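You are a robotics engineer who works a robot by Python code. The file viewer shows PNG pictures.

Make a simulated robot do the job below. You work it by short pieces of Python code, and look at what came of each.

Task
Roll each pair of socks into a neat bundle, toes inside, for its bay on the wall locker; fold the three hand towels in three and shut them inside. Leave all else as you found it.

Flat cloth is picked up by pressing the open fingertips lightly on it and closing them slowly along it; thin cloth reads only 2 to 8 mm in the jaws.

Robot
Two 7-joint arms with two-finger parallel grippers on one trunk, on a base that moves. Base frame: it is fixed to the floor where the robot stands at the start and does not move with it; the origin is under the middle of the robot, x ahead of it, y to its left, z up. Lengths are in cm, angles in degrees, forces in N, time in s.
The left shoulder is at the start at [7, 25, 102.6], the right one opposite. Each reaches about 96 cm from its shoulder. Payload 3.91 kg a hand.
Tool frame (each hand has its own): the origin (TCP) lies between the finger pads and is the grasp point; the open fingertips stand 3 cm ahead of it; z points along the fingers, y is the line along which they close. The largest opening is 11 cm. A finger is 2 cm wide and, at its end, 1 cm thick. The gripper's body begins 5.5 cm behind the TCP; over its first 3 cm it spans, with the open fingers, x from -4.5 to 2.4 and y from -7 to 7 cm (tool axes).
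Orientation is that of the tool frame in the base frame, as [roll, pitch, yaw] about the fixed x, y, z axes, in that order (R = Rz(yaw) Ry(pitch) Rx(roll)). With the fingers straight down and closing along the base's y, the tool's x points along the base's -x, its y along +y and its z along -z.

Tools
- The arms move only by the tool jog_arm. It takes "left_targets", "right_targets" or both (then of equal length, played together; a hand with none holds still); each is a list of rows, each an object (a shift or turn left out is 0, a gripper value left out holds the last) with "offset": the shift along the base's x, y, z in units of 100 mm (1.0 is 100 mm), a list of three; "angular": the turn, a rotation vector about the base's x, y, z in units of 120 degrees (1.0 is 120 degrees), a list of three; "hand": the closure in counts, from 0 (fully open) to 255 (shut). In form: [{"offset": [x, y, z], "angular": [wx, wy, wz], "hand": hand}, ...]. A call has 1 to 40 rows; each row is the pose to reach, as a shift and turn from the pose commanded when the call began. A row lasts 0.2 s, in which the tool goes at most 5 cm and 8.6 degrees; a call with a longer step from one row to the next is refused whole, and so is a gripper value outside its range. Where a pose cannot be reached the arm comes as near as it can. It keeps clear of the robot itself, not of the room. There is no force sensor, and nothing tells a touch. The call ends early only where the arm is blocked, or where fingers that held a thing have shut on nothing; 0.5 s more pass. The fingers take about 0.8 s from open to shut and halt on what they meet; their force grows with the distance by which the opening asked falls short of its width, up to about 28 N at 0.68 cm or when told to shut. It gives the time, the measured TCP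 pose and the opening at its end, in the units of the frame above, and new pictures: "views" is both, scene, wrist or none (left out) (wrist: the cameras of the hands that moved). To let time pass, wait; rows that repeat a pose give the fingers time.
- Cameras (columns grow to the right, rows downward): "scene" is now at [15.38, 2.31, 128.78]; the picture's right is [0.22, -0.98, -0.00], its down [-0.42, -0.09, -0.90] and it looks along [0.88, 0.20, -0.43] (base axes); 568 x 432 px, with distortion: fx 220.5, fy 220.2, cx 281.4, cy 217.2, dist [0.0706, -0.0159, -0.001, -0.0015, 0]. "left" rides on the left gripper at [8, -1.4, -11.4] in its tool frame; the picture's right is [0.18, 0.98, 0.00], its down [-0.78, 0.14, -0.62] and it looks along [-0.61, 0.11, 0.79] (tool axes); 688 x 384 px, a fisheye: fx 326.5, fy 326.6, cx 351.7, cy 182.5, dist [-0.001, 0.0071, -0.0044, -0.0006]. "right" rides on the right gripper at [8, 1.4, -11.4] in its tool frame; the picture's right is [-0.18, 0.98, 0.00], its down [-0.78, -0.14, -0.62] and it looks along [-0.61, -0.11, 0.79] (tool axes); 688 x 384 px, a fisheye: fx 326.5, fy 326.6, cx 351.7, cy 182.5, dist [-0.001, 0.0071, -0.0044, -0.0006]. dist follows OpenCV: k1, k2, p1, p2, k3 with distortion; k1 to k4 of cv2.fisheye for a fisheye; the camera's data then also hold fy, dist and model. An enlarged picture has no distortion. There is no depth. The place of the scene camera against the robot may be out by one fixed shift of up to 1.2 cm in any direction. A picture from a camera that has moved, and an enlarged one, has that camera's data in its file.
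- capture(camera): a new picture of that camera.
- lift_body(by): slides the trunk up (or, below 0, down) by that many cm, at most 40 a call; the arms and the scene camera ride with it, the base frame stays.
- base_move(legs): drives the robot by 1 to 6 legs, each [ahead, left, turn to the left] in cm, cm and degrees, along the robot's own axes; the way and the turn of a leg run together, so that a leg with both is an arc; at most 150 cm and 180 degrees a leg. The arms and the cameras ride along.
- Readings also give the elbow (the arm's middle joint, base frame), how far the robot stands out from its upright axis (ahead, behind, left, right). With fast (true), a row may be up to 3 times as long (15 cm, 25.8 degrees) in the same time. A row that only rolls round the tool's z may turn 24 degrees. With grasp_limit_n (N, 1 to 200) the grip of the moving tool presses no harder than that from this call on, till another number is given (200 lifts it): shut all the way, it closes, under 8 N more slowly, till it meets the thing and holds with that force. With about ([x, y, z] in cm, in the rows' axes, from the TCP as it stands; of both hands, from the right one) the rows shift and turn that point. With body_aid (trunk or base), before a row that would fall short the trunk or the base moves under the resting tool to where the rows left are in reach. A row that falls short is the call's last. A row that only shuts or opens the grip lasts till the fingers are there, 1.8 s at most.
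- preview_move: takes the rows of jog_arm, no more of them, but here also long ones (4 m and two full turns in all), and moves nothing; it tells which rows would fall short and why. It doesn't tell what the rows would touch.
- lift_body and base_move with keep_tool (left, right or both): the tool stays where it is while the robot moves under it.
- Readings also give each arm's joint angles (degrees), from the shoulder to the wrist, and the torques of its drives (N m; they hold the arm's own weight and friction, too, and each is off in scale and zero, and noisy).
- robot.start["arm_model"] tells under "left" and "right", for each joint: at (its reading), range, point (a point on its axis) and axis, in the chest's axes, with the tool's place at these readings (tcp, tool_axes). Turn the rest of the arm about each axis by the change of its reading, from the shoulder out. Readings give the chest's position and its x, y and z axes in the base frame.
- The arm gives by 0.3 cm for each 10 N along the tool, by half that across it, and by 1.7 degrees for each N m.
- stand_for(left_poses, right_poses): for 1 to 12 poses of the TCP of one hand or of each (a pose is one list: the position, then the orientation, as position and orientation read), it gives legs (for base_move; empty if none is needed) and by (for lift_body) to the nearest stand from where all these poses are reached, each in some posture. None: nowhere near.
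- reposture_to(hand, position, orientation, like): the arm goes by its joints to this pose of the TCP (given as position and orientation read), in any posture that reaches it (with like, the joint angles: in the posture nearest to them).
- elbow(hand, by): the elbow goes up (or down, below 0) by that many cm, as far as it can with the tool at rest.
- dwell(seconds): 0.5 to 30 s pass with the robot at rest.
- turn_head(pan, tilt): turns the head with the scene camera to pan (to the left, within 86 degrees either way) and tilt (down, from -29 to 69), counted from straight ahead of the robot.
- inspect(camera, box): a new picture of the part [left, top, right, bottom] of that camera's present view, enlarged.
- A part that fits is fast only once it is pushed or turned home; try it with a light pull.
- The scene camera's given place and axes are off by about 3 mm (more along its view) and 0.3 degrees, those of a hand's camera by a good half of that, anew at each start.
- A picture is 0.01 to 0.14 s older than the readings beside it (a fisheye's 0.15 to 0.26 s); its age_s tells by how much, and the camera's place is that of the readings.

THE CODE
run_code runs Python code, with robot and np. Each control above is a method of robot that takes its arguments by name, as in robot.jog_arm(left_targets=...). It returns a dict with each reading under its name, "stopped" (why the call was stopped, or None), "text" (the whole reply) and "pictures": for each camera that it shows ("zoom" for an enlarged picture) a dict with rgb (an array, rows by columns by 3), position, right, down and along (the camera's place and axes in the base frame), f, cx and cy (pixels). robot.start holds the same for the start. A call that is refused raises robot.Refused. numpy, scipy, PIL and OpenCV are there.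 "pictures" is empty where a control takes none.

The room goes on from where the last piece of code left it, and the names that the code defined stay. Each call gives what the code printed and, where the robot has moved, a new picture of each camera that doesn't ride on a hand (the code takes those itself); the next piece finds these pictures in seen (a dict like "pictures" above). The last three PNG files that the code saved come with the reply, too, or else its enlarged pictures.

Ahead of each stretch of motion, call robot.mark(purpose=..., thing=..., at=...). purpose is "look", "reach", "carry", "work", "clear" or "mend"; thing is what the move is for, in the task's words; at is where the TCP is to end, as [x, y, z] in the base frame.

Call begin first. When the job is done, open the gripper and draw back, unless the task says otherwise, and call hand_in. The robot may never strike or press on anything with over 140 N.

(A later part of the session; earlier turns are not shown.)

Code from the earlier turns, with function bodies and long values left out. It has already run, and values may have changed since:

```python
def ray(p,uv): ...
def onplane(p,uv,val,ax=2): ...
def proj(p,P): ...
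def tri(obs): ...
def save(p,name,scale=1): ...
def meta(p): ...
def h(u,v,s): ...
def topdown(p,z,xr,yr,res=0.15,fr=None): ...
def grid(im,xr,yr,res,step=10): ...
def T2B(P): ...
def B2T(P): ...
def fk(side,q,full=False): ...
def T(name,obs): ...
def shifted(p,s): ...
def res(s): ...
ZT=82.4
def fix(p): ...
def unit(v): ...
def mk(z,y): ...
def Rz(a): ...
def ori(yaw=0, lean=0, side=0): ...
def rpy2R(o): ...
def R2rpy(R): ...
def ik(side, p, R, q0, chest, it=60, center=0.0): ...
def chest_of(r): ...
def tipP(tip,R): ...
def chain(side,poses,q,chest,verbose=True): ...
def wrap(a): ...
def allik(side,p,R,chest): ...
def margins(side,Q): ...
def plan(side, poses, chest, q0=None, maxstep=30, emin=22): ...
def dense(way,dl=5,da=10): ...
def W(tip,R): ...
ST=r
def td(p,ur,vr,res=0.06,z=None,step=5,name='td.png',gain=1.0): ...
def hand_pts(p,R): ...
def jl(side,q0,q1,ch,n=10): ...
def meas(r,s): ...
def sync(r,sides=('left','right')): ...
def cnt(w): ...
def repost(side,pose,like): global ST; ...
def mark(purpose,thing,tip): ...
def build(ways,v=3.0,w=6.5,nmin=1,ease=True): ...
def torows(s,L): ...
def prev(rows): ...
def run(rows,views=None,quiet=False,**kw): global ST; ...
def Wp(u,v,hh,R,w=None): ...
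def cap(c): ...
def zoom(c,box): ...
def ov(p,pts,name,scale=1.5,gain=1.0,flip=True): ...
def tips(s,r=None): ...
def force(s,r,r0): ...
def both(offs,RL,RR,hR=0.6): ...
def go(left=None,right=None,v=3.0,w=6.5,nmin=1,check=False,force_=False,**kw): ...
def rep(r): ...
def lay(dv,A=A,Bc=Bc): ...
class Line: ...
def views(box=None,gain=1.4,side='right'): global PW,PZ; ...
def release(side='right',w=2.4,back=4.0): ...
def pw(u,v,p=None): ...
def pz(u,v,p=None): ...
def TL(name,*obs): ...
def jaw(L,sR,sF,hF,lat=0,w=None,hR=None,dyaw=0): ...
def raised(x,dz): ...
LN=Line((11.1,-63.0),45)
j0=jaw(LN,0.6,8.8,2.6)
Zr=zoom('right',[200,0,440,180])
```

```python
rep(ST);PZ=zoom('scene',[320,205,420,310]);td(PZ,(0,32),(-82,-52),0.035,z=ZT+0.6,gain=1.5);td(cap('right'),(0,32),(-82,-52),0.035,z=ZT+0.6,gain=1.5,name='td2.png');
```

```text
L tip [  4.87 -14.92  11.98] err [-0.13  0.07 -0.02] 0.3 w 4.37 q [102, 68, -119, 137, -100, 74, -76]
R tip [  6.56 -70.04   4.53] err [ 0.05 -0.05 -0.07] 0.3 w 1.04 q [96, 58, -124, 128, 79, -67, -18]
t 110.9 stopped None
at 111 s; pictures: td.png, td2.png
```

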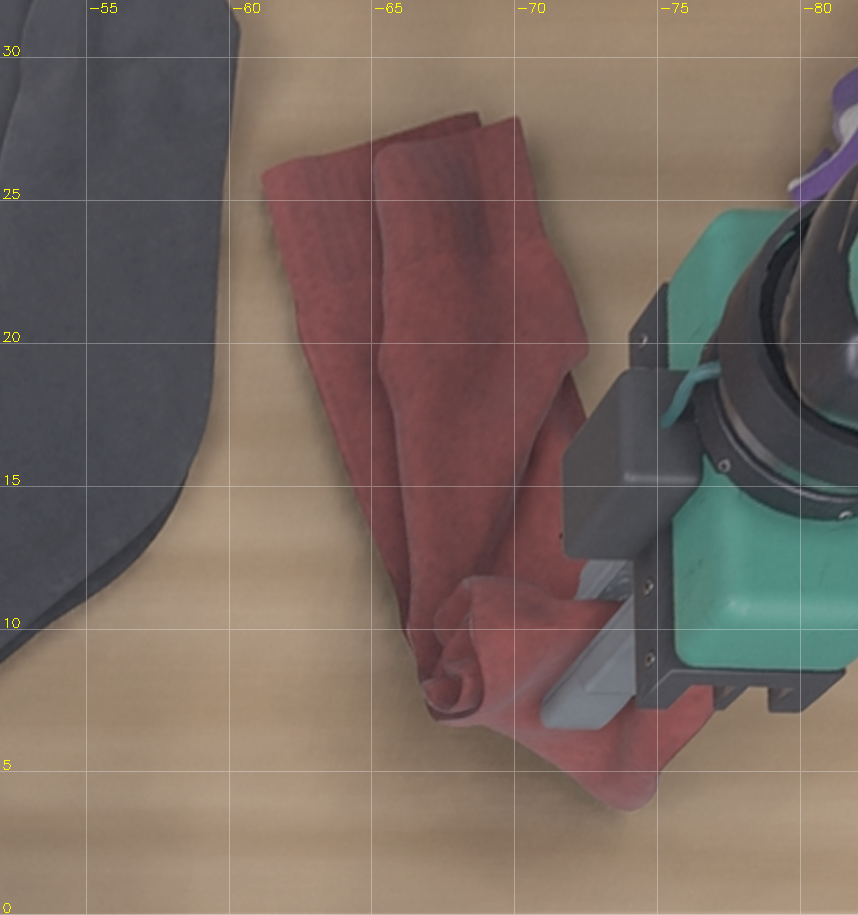

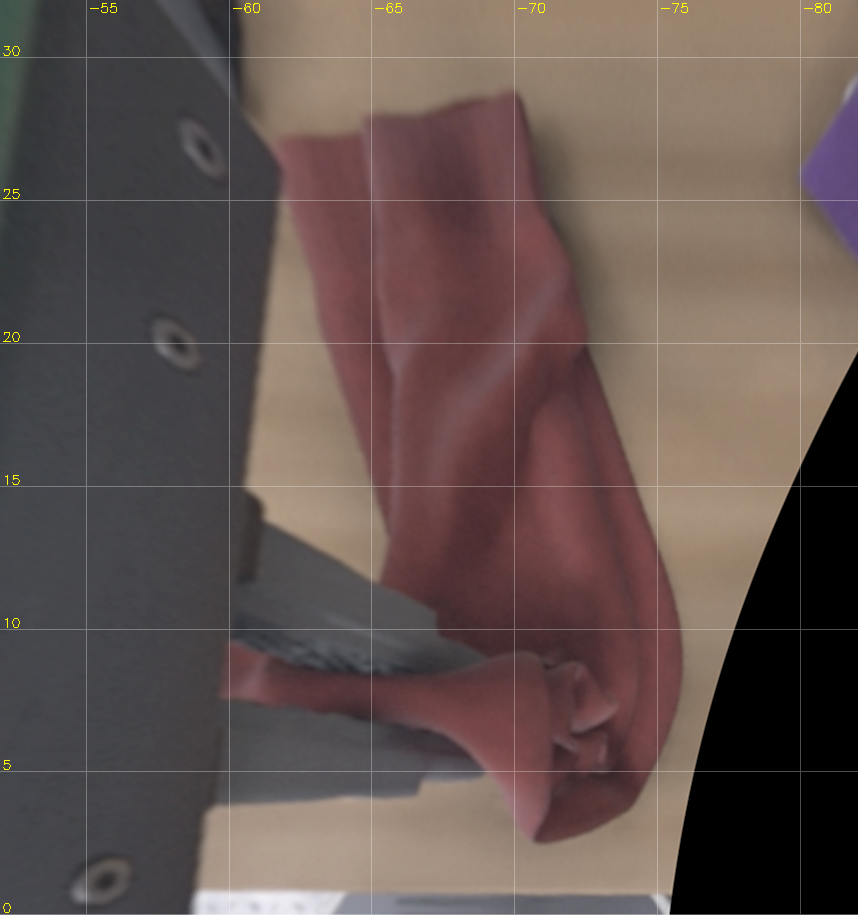

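```python
LN=Line((6.5,-71.2),106)
r=go(right=[LN.wp(3.4,4.6,26,None,0.6,-6),LN.wp(6.4,3.1,50,None,0.3,2)],v=1.5);Zr=zoom('right',[200,0,440,180]); ov(Zr,[],'a.png',1.1,gain=1.7)
views([320,205,420,310])
```

```text
L tip [  4.92 -14.91  11.97] err [-0.08  0.08 -0.03] 0.3 w 4.37 q [102, 68, -119, 137, -100, 74, -76]
R tip [ 12.6  -69.22   3.03] err [ 0.03 -0.07 -0.08] 0.4 w 0.97 q [87, 30, -123, 84, 118, -99, -61]
t 113.3 stopped None
at 113 s; pictures: scene, a.png, r.png, z.png
```

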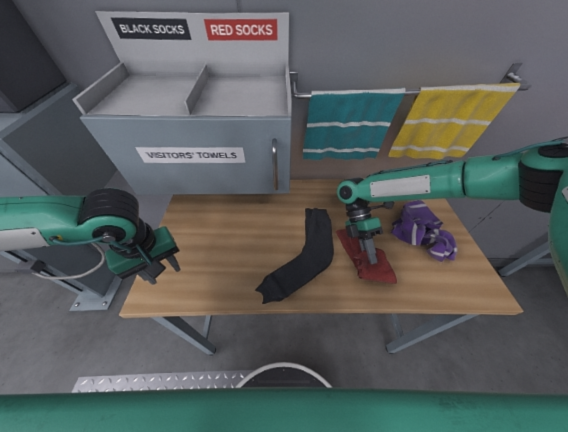

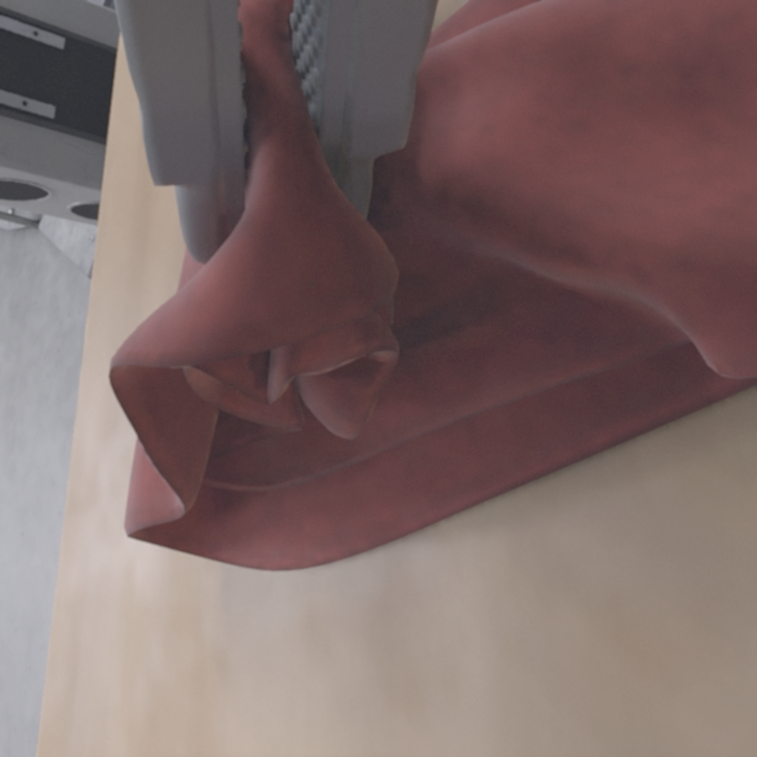

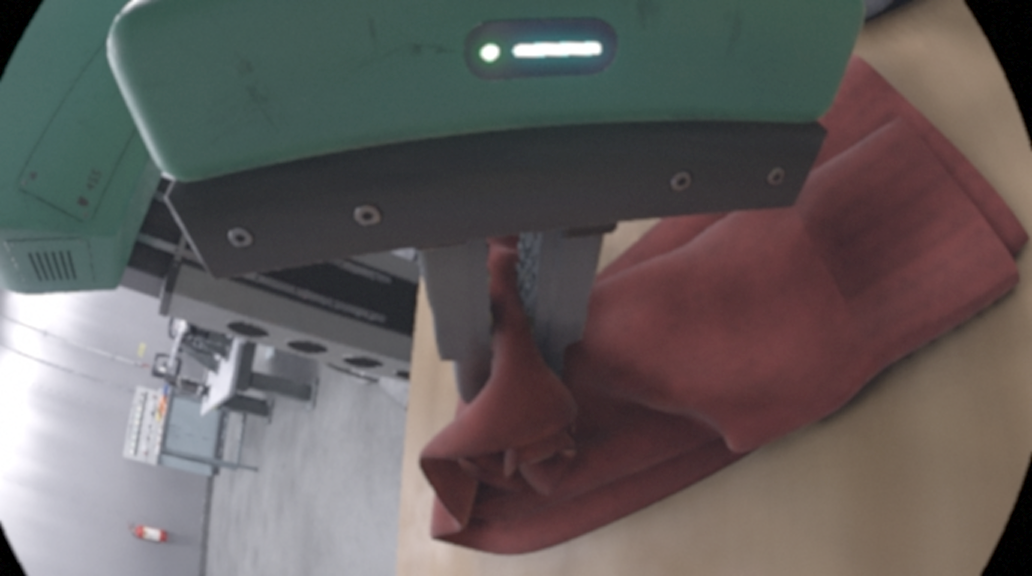

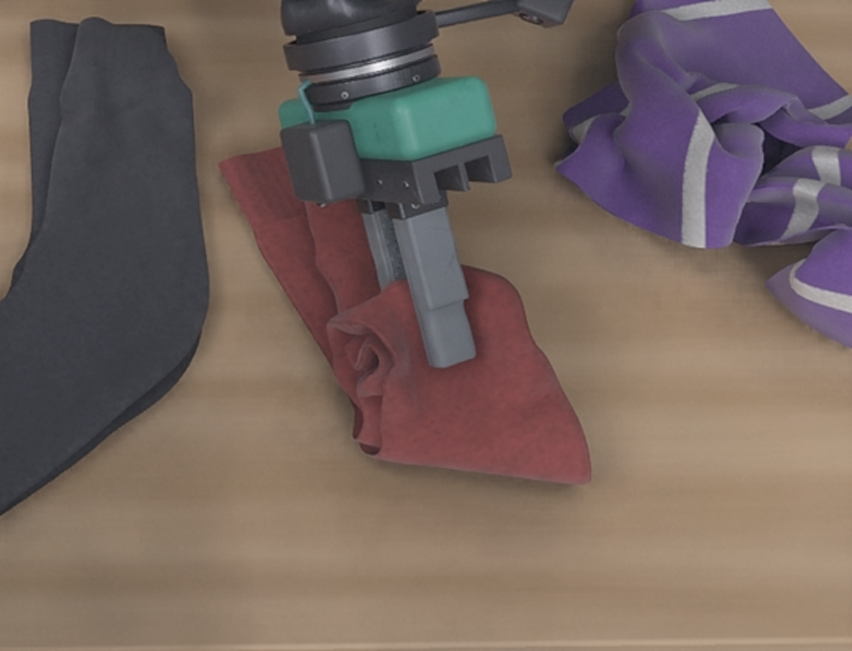

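```python
r=go(right=[LN.wp(4.8,2.8,50,None,0.3,2)],v=1.0,quiet=True)
r=go(right=release(w=3.0,back=5)+[LN.wp(6,10,5,7,0,-6)],nmin=[2,2,1],v=2.5);views([320,205,420,310])
td(PZ,(0,32),(-82,-52),0.04,z=ZT+1.0,gain=1.5);
```

```text
L tip [  4.87 -14.91  11.99] err [-0.14  0.07 -0.01] 0.3 w 4.37 q [102, 68, -119, 137, -100, 74, -76]
R tip [ 12.29 -69.62   9.93] err [ 0.01 -0.09 -0.07] 0.5 w 6.98 q [103, 54, -121, 121, 90, -72, -35]
t 117.0 stopped None
at 117 s; pictures: scene, r.png, z.png, td.png
```

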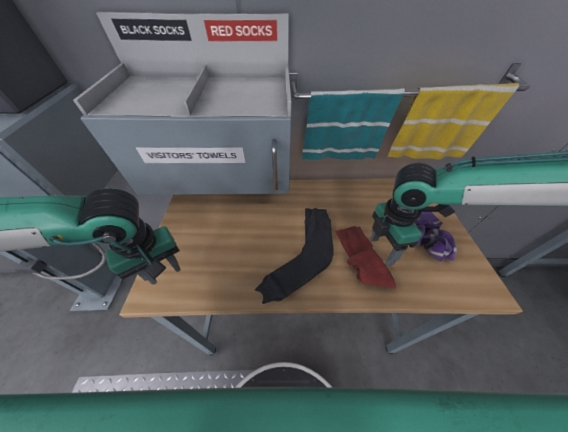

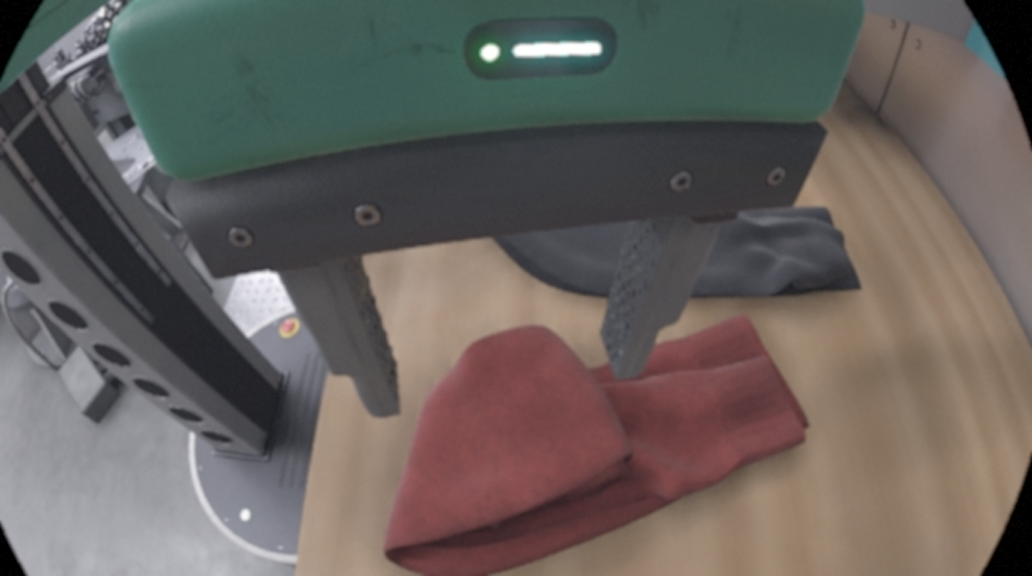

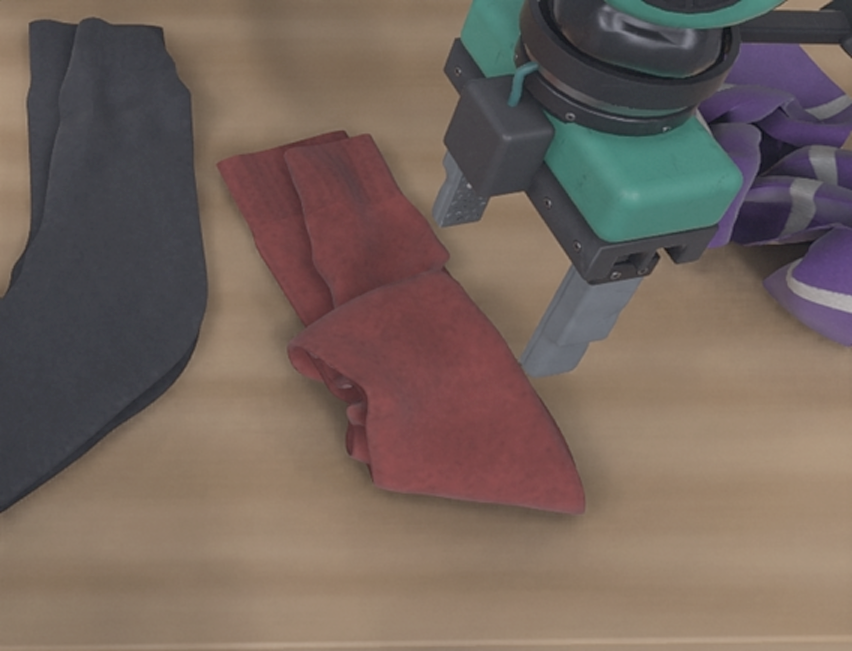

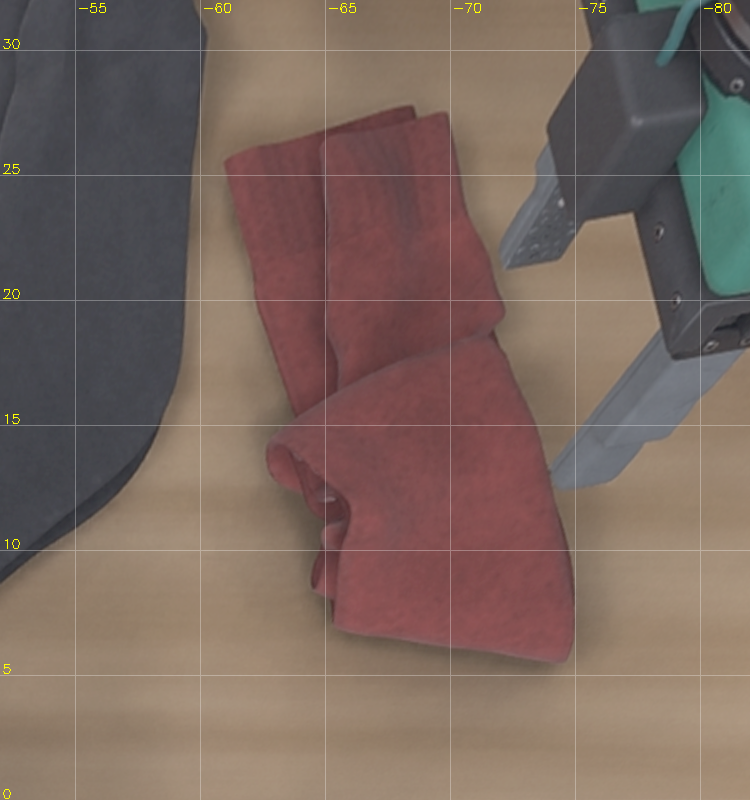

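```python
LN=Line((6.3,-70.0),101);H0=-0.25
j0=jaw(LN,-1.2,8.6,3.4)
mark('work','red socks (roll)',(18,-67,ZT+6))
r=go(right=[raised(j0,2.5),j0],v=[2.5,1.0]);Zr=zoom('right',[180,0,460,200]); ov(Zr,[],'a.png',1.1,gain=1.7)
r=go(right=[jaw(LN,2.0,8.6,3.0),jaw(LN,4.6,8.6,2.5)],nmin=[3,3]);Zr=zoom('right',[180,0,460,200]); ov(Zr,[],'b.png',1.1,gain=1.7)
```

```text
L tip [  4.89 -14.88  11.96] err [-0.11  0.1  -0.04] 0.3 w 4.37 q [102, 68, -119, 137, -100, 74, -76]
R tip [ 10.03 -69.31   1.81] err [ 0.08 -0.02  0.06] 0.4 w 10.4 q [88, 61, -125, 133, 42, -59, -14]
t 119.0 stopped None
L tip [  4.77 -14.96  11.96] err [-0.23  0.03 -0.04] 0.3 w 4.37 q [102, 68, -119, 137, -100, 74, -76]
R tip [ 12.08 -69.03   1.8 ] err [-0.59 -0.27  0.49] 2.5 w 6.79 q [85, 61, -123, 132, 31, -58, -9]
t 120.9 stopped None
at 121 s; pictures: scene, a.png, b.png
```

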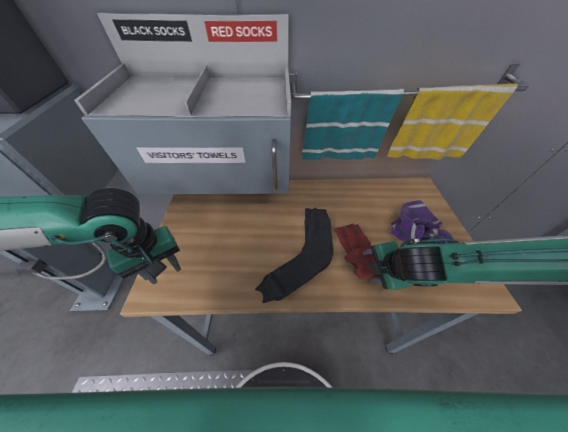

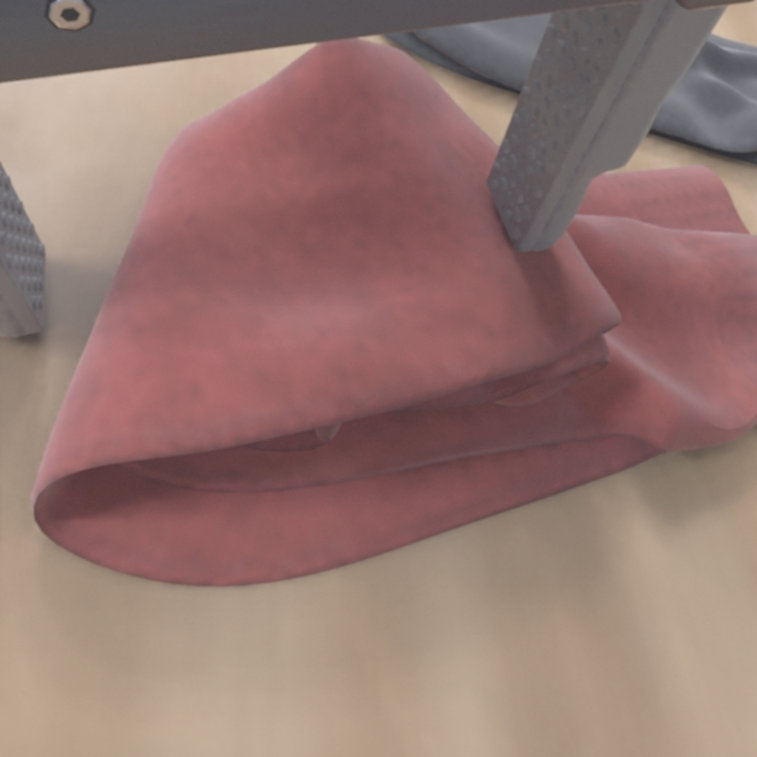

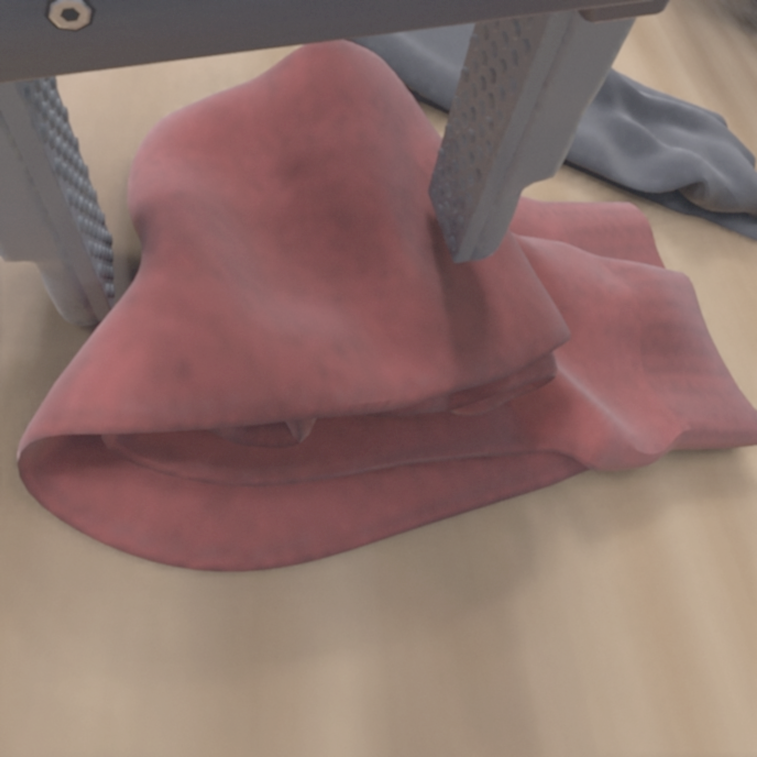

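```python
H0=0.2
r=go(right=[jaw(LN,3.4,8.7,3.2),jaw(LN,4.8,8.7,2.6)],nmin=[2,2],grasp_limit_n=200);Zr=zoom('right',[180,0,460,200]); ov(Zr,[],'b.png',1.1,gain=1.7)
```

```text
L tip [  4.9  -14.92  11.98] err [-0.11  0.06 -0.02] 0.3 w 4.37 q [102, 68, -119, 137, -100, 74, -76]
R tip [ 12.96 -68.79   1.59] err [ 0.04 -0.1  -0.04] 0.3 w 4.39 q [85, 61, -123, 131, 32, -57, -9]
t 125.0 stopped None
at 125 s; pictures: scene, b.png
```

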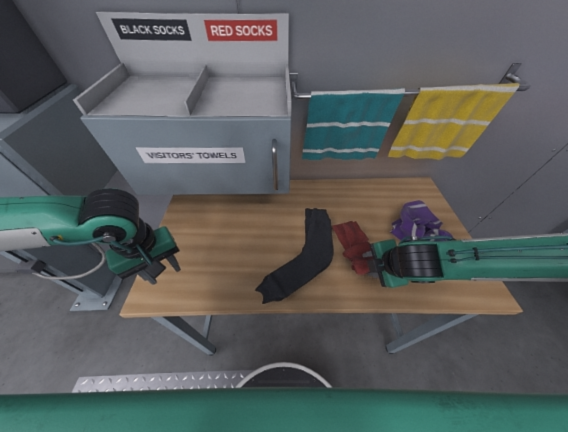

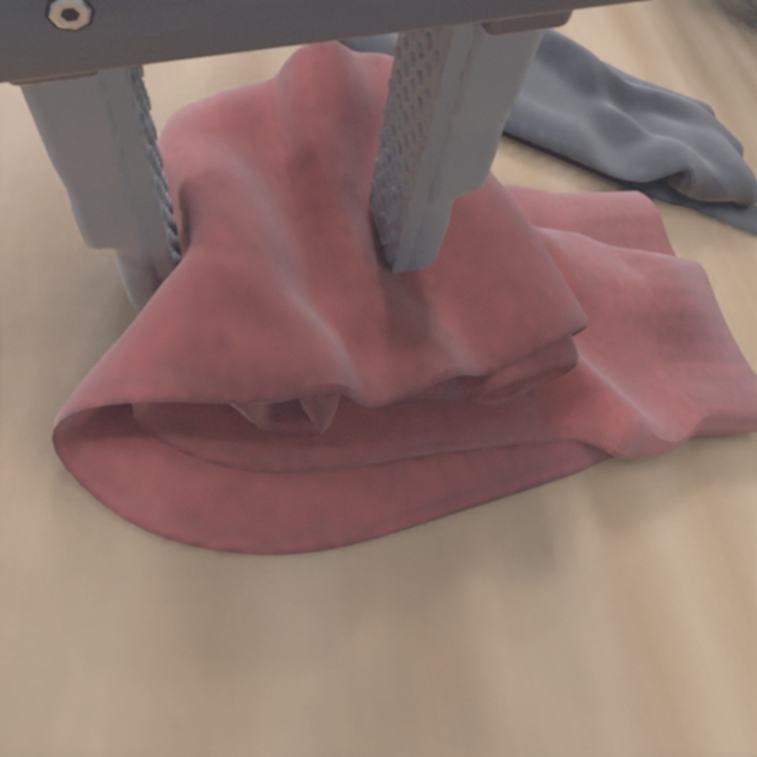

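```python
r=go(right=[jaw(LN,6.2,8.7,2.0),LN.wp(7.5,1.15,-33,0)],nmin=[2,3],grasp_limit_n=16);Zr=zoom('right',[180,0,460,200]); ov(Zr,[],'a.png',1.1,gain=1.7)
r=go(right=[LN.wp(8.4,3.6,-18,None,0.3,2),LN.wp(11,5.6,6,None,0.6,4)],v=1.5);Zr=zoom('right',[180,0,460,200]); ov(Zr,[],'b.png',1.1,gain=1.7)
PZ=zoom('scene',[320,205,420,310]);ov(PZ,[],'z.png',1.5,gain=1.4,flip=False);
```

```text
L tip [  4.92 -14.9   11.96] err [-0.08  0.09 -0.04] 0.3 w 4.37 q [102, 68, -119, 137, -100, 74, -76]
R tip [ 13.73 -68.66   1.17] err [ 0.05 -0.1   0.  ] 0.4 w 1.3 q [81, 62, -122, 131, 20, -57, -4]
t 128.1 stopped None
L tip [  4.89 -14.94  11.98] err [-0.11  0.04 -0.02] 0.3 w 4.37 q [102, 68, -119, 137, -100, 74, -76]
R tip [ 17.02 -67.44   5.56] err [ 0.02 -0.14 -0.03] 0.4 w 0.97 q [98, 45, -121, 110, 90, -68, -43]
t 130.3 stopped None
at 131 s; pictures: scene, a.png, b.png, z.png
```

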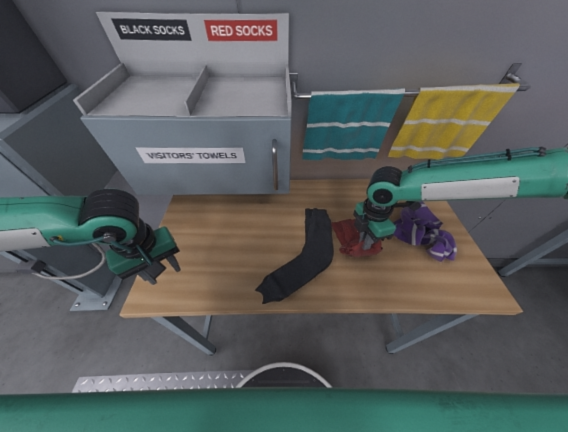

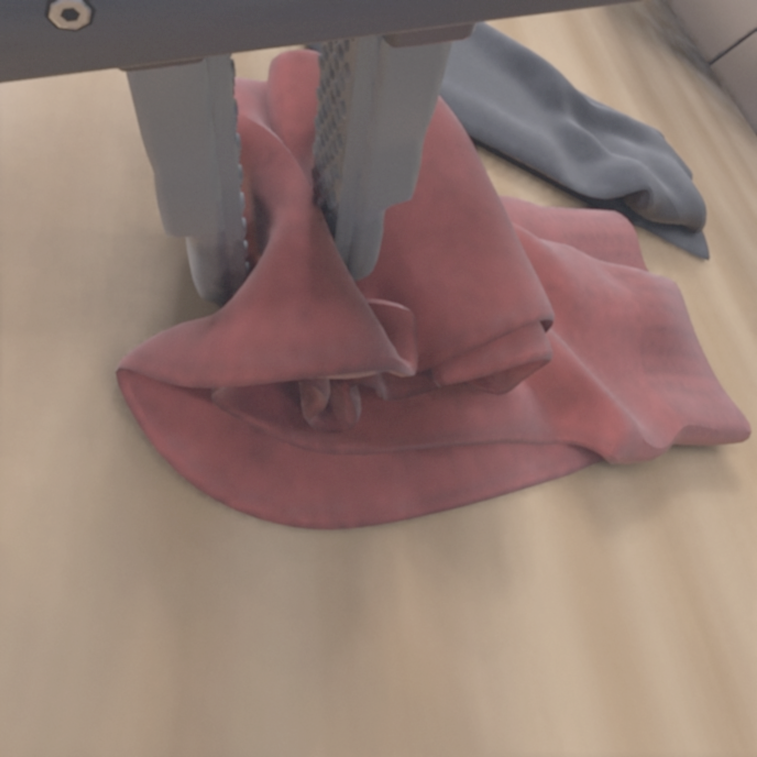

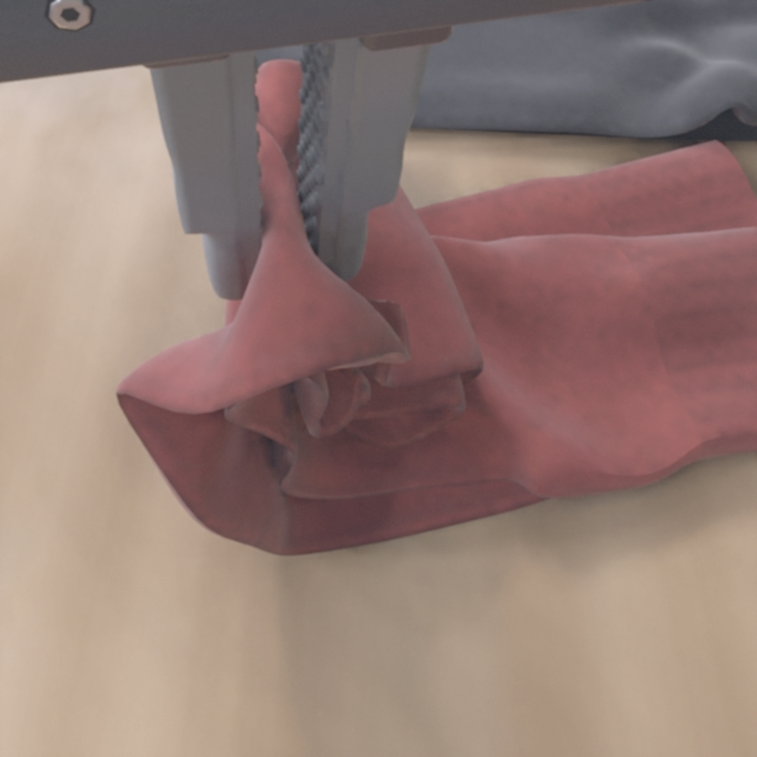

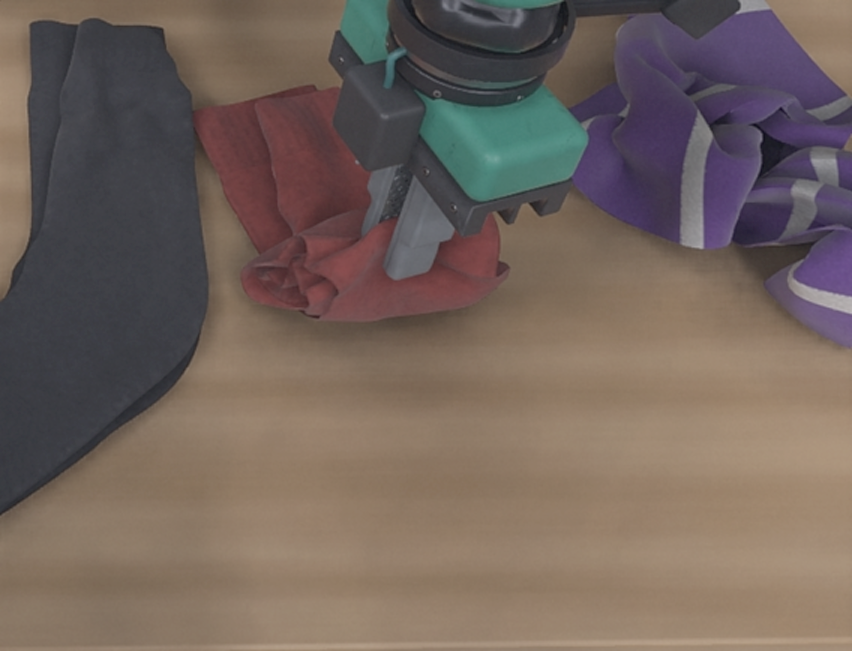

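```python
r=go(right=[Wp(8,-70.3,5.2,ori(104,0,8))],v=1.6)
views([320,205,420,310]);td(PZ,(0,32),(-82,-52),0.04,z=ZT+0.6,gain=1.5);
```

```text
L tip [  4.9  -14.92  11.97] err [-0.1   0.07 -0.03] 0.3 w 4.37 q [102, 68, -119, 137, -100, 74, -76]
R tip [  8.05 -70.32   5.13] err [ 0.05 -0.03 -0.07] 0.3 w 0.97 q [96, 55, -122, 124, 84, -71, -37]
t 132.6 stopped None
at 133 s; pictures: scene, r.png, z.png, td.png
```

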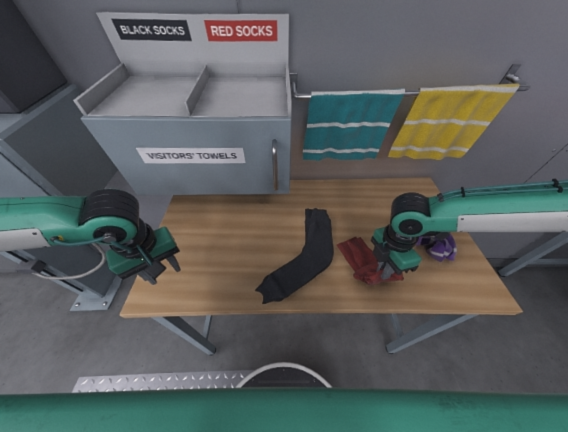

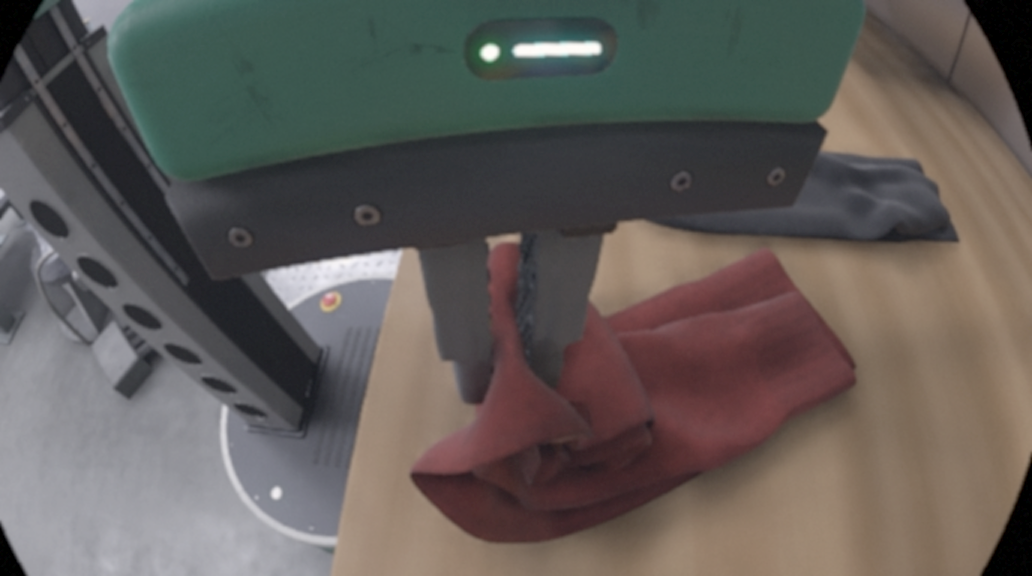

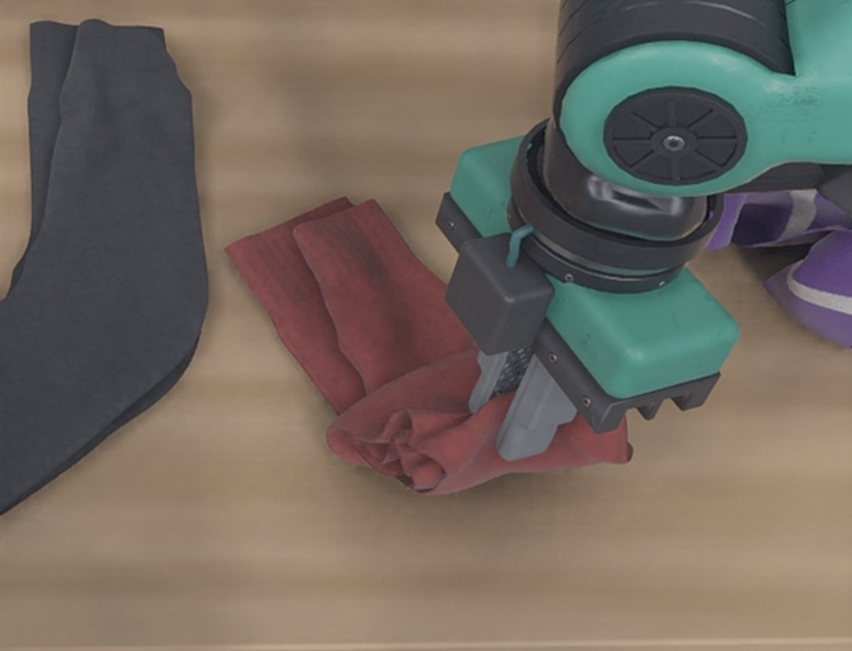

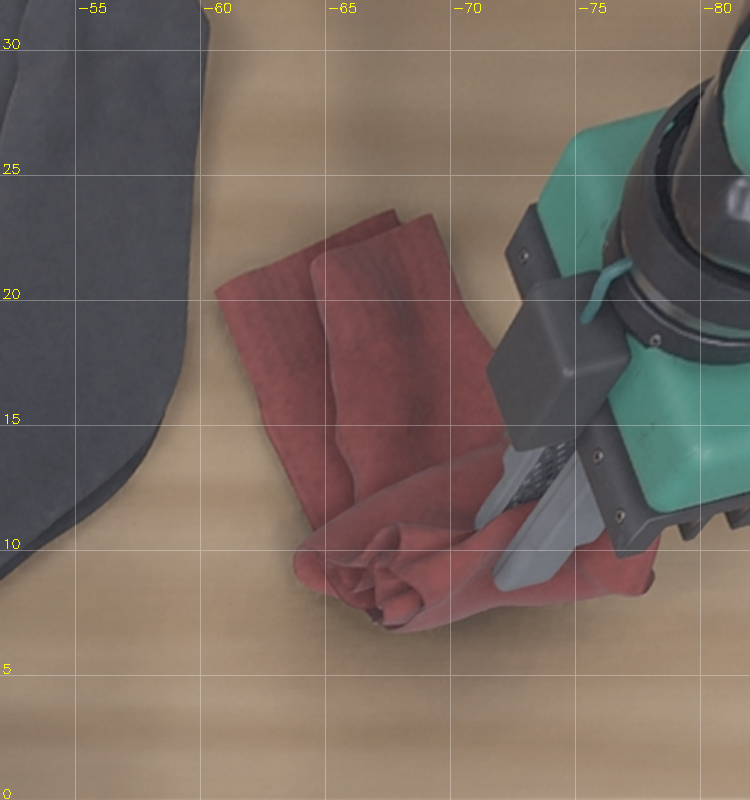

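```python
LN=Line((8,-70.3),112)
r=go(right=[LN.wp(3.6,5.4,28,None,0,-3),LN.wp(7.0,3.8,52,None,-0.3,2)],v=1.5,quiet=True);Zr=zoom('right',[180,0,460,200]); ov(Zr,[],'a.png',1.1,gain=1.7)
r=go(right=release(w=3.6,back=5)+[LN.wp(7,11,5,8,0,-4)],nmin=[2,2,1],v=2.5);views([320,205,420,310])
```

```text
L tip [  4.88 -14.94  12.02] err [-0.12  0.05  0.02] 0.3 w 4.37 q [102, 68, -119, 137, -100, 74, -76]
R tip [ 14.55 -67.76  11.  ] err [ 0.03 -0.11  0.  ] 0.7 w 7.96 q [102, 50, -118, 118, 91, -73, -43]
t 138.0 stopped None
at 138 s; pictures: scene, a.png, r.png, z.png
```

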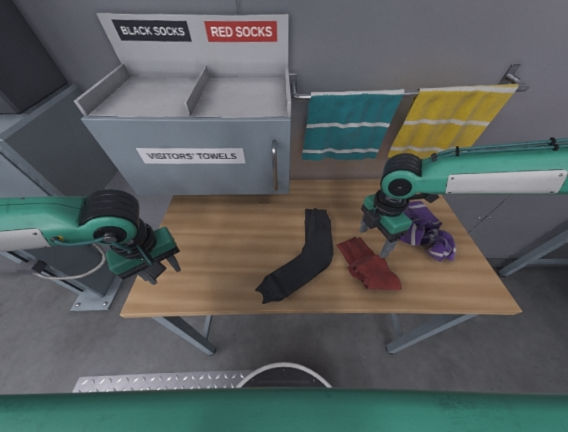

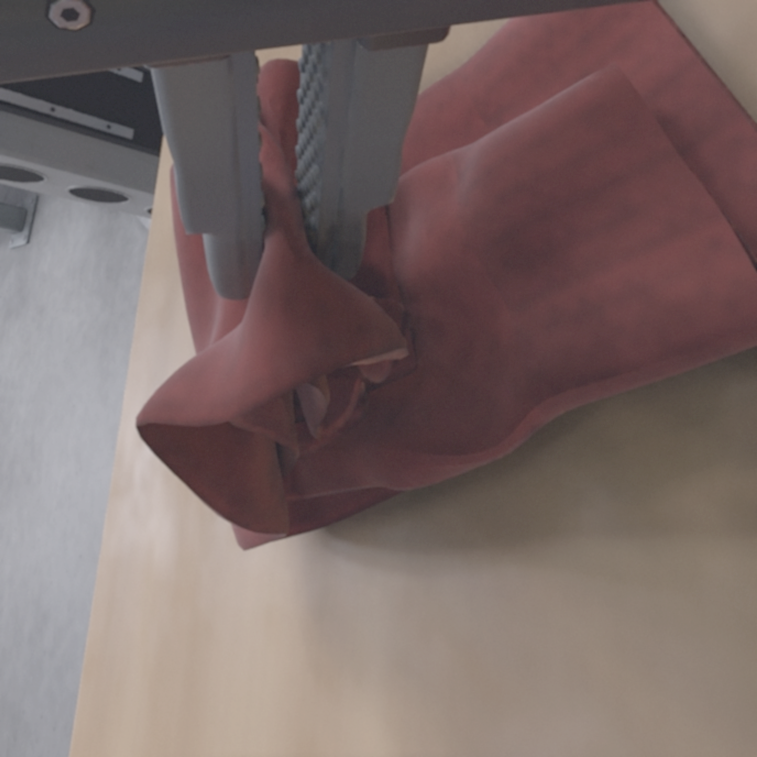

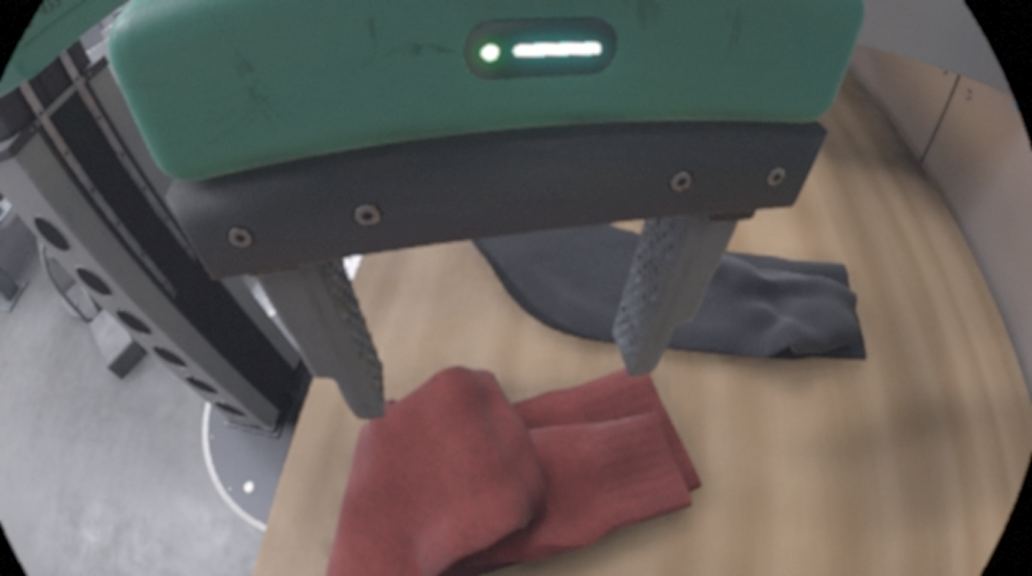

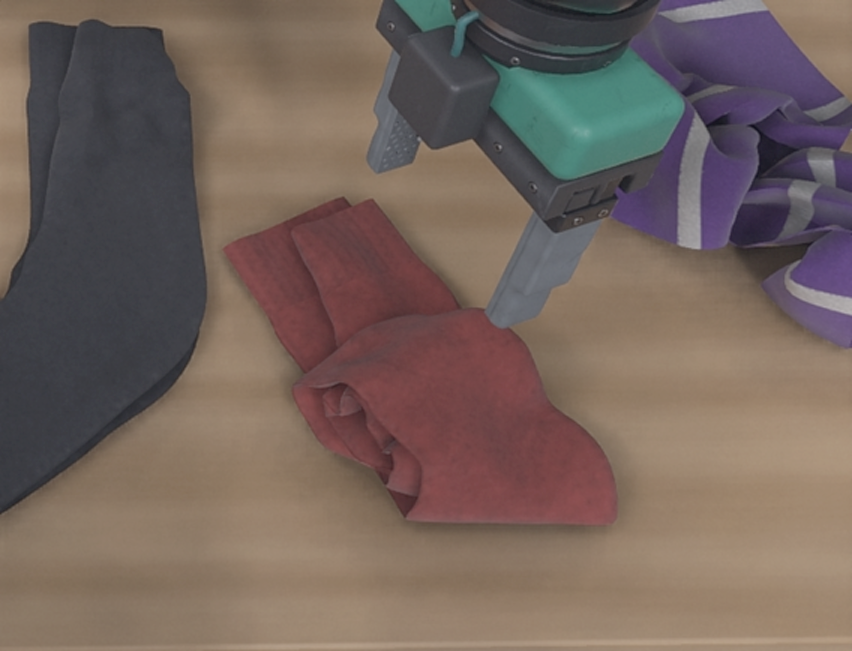

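```python
Z=zoom('scene',[345,245,409,295]);ov(Z,[],'a.png',1.6,gain=1.8,flip=False)
td(PZ,(0,28),(-82,-54),0.035,z=ZT+1.0,gain=1.5);
PL=cap('left');ov(PL,[],'l.png',gain=1.3);
```

```text
at 138 s; pictures: a.png, td.png, l.png
```

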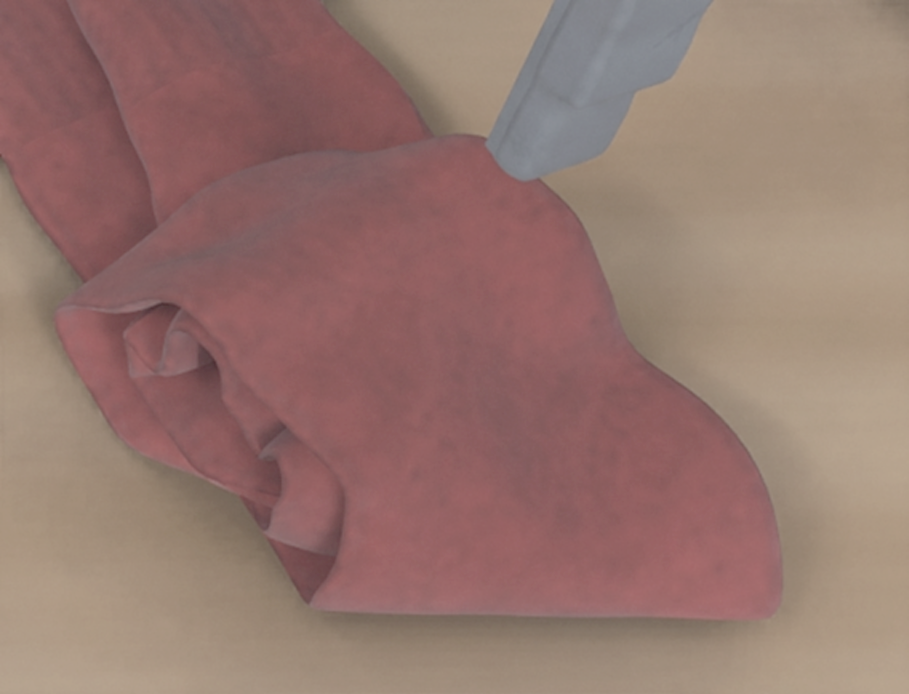

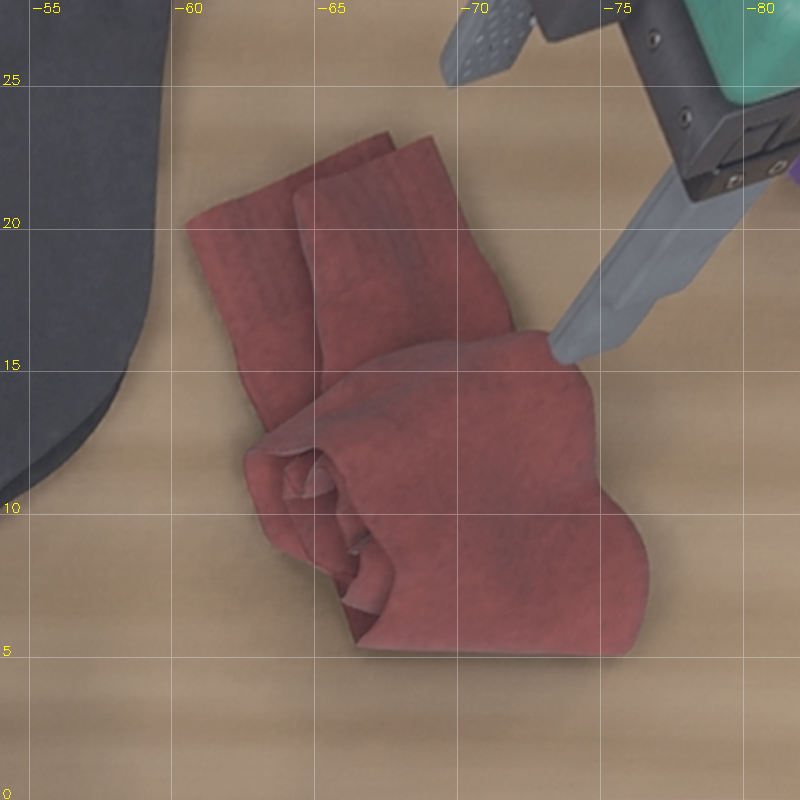

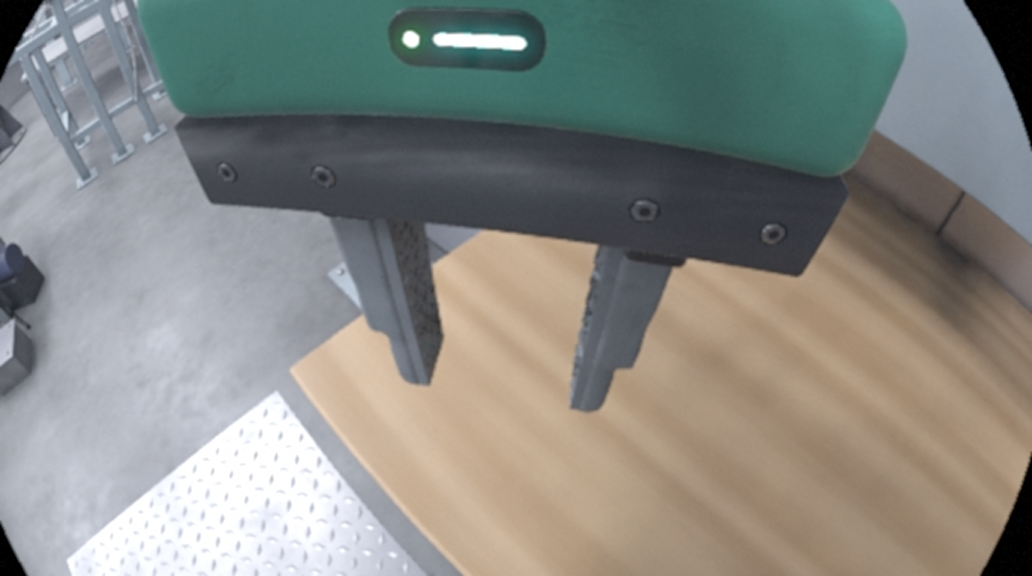

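```python
LN=Line((5.2,-70.7),108);H0=-0.06
j0=jaw(LN,-0.9,9.8,2.1)
mark('work','red socks (roll)',(17,-66.5,ZT+6))
r=go(right=[raised(j0,4),j0],v=[2.5,1.0],grasp_limit_n=200);Zr=zoom('right',[160,0,480,220]); ov(Zr,[],'a.png',1.1,gain=1.7)
r=go(right=[jaw(LN,2.2,9.6,2.1),jaw(LN,4.6,9.4,2.1)],nmin=[4,3]);Zr=zoom('right',[180,0,460,200]); ov(Zr,[],'b.png',1.1,gain=1.7)
```

```text
L tip [  4.91 -14.92  11.98] err [-0.09  0.07 -0.02] 0.3 w 4.37 q [102, 68, -119, 137, -100, 74, -76]
R tip [  9.46 -69.41   1.05] err [ 0.02 -0.09 -0.06] 0.2 w 10.89 q [90, 59, -125, 129, 56, -59, -28]
t 140.0 stopped None
L tip [  4.9  -14.93  11.97] err [-0.1   0.06 -0.03] 0.3 w 4.37 q [102, 68, -119, 137, -100, 74, -76]
R tip [ 11.88 -68.61   1.17] err [ 0.02 -0.09 -0.02] 0.2 w 4.91 q [87, 61, -123, 130, 42, -55, -22]
t 141.9 stopped None
at 142 s; pictures: scene, a.png, b.png
```

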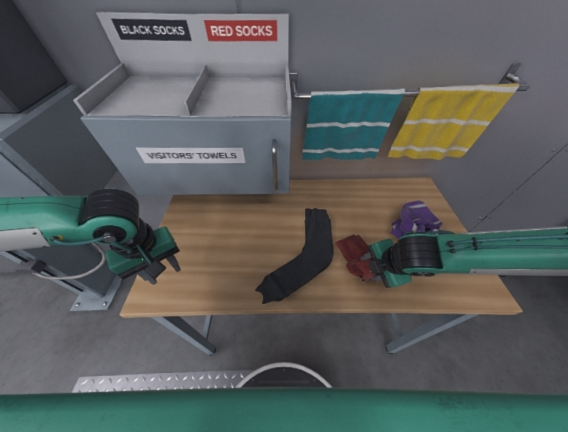

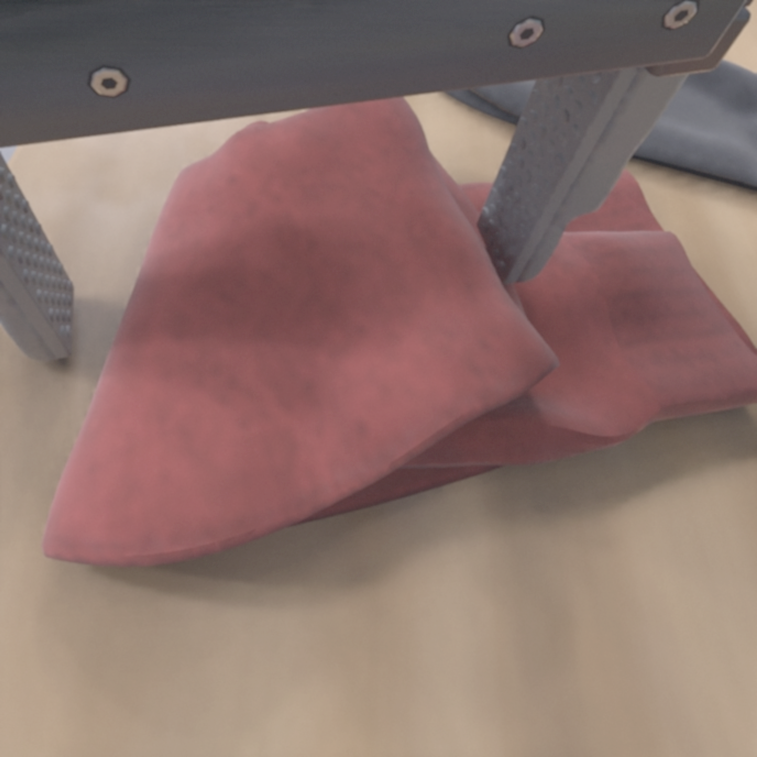

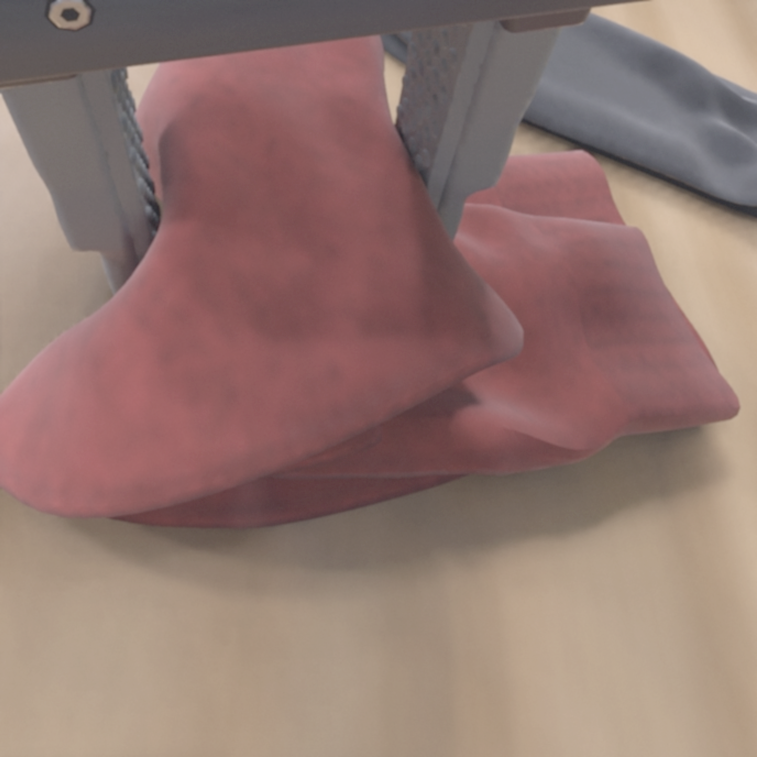

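```python
H0=0.05
r=go(right=[jaw(LN,6.5,9.2,1.95),LN.wp(7.9,1.1,-32,0)],nmin=[2,3],grasp_limit_n=16);Zr=zoom('right',[180,0,460,200]); ov(Zr,[],'a.png',1.1,gain=1.7)
r=go(right=[LN.wp(5.5,3.2,-15),LN.wp(4.3,4.6,8),LN.wp(7.8,4.8,34,None,0,3),LN.wp(11.5,3.4,56,None,0.2,6)],v=1.5);Zr=zoom('right',[180,0,460,200]); ov(Zr,[],'b.png',1.1,gain=1.7)
PZ=zoom('scene',[320,205,420,310]);ov(PZ,[],'z.png',1.5,gain=1.4,flip=False);
```

```text
L tip [  4.92 -14.91  11.95] err [-0.08  0.08 -0.05] 0.3 w 4.37 q [102, 68, -119, 137, -100, 74, -76]
R tip [ 12.73 -68.34   1.07] err [ 0.02 -0.09 -0.03] 0.2 w 2.09 q [80, 64, -121, 132, 23, -52, -13]
t 143.4 stopped None
L tip [  4.92 -14.9   11.97] err [-0.08  0.09 -0.03] 0.3 w 4.37 q [102, 68, -119, 137, -100, 74, -76]
R tip [ 16.11 -66.98   3.31] err [ 0.03 -0.02 -0.1 ] 0.3 w 1.44 q [85, 21, -123, 72, 118, -108, -68]
t 146.8 stopped None
at 147 s; pictures: scene, a.png, b.png, z.png
```

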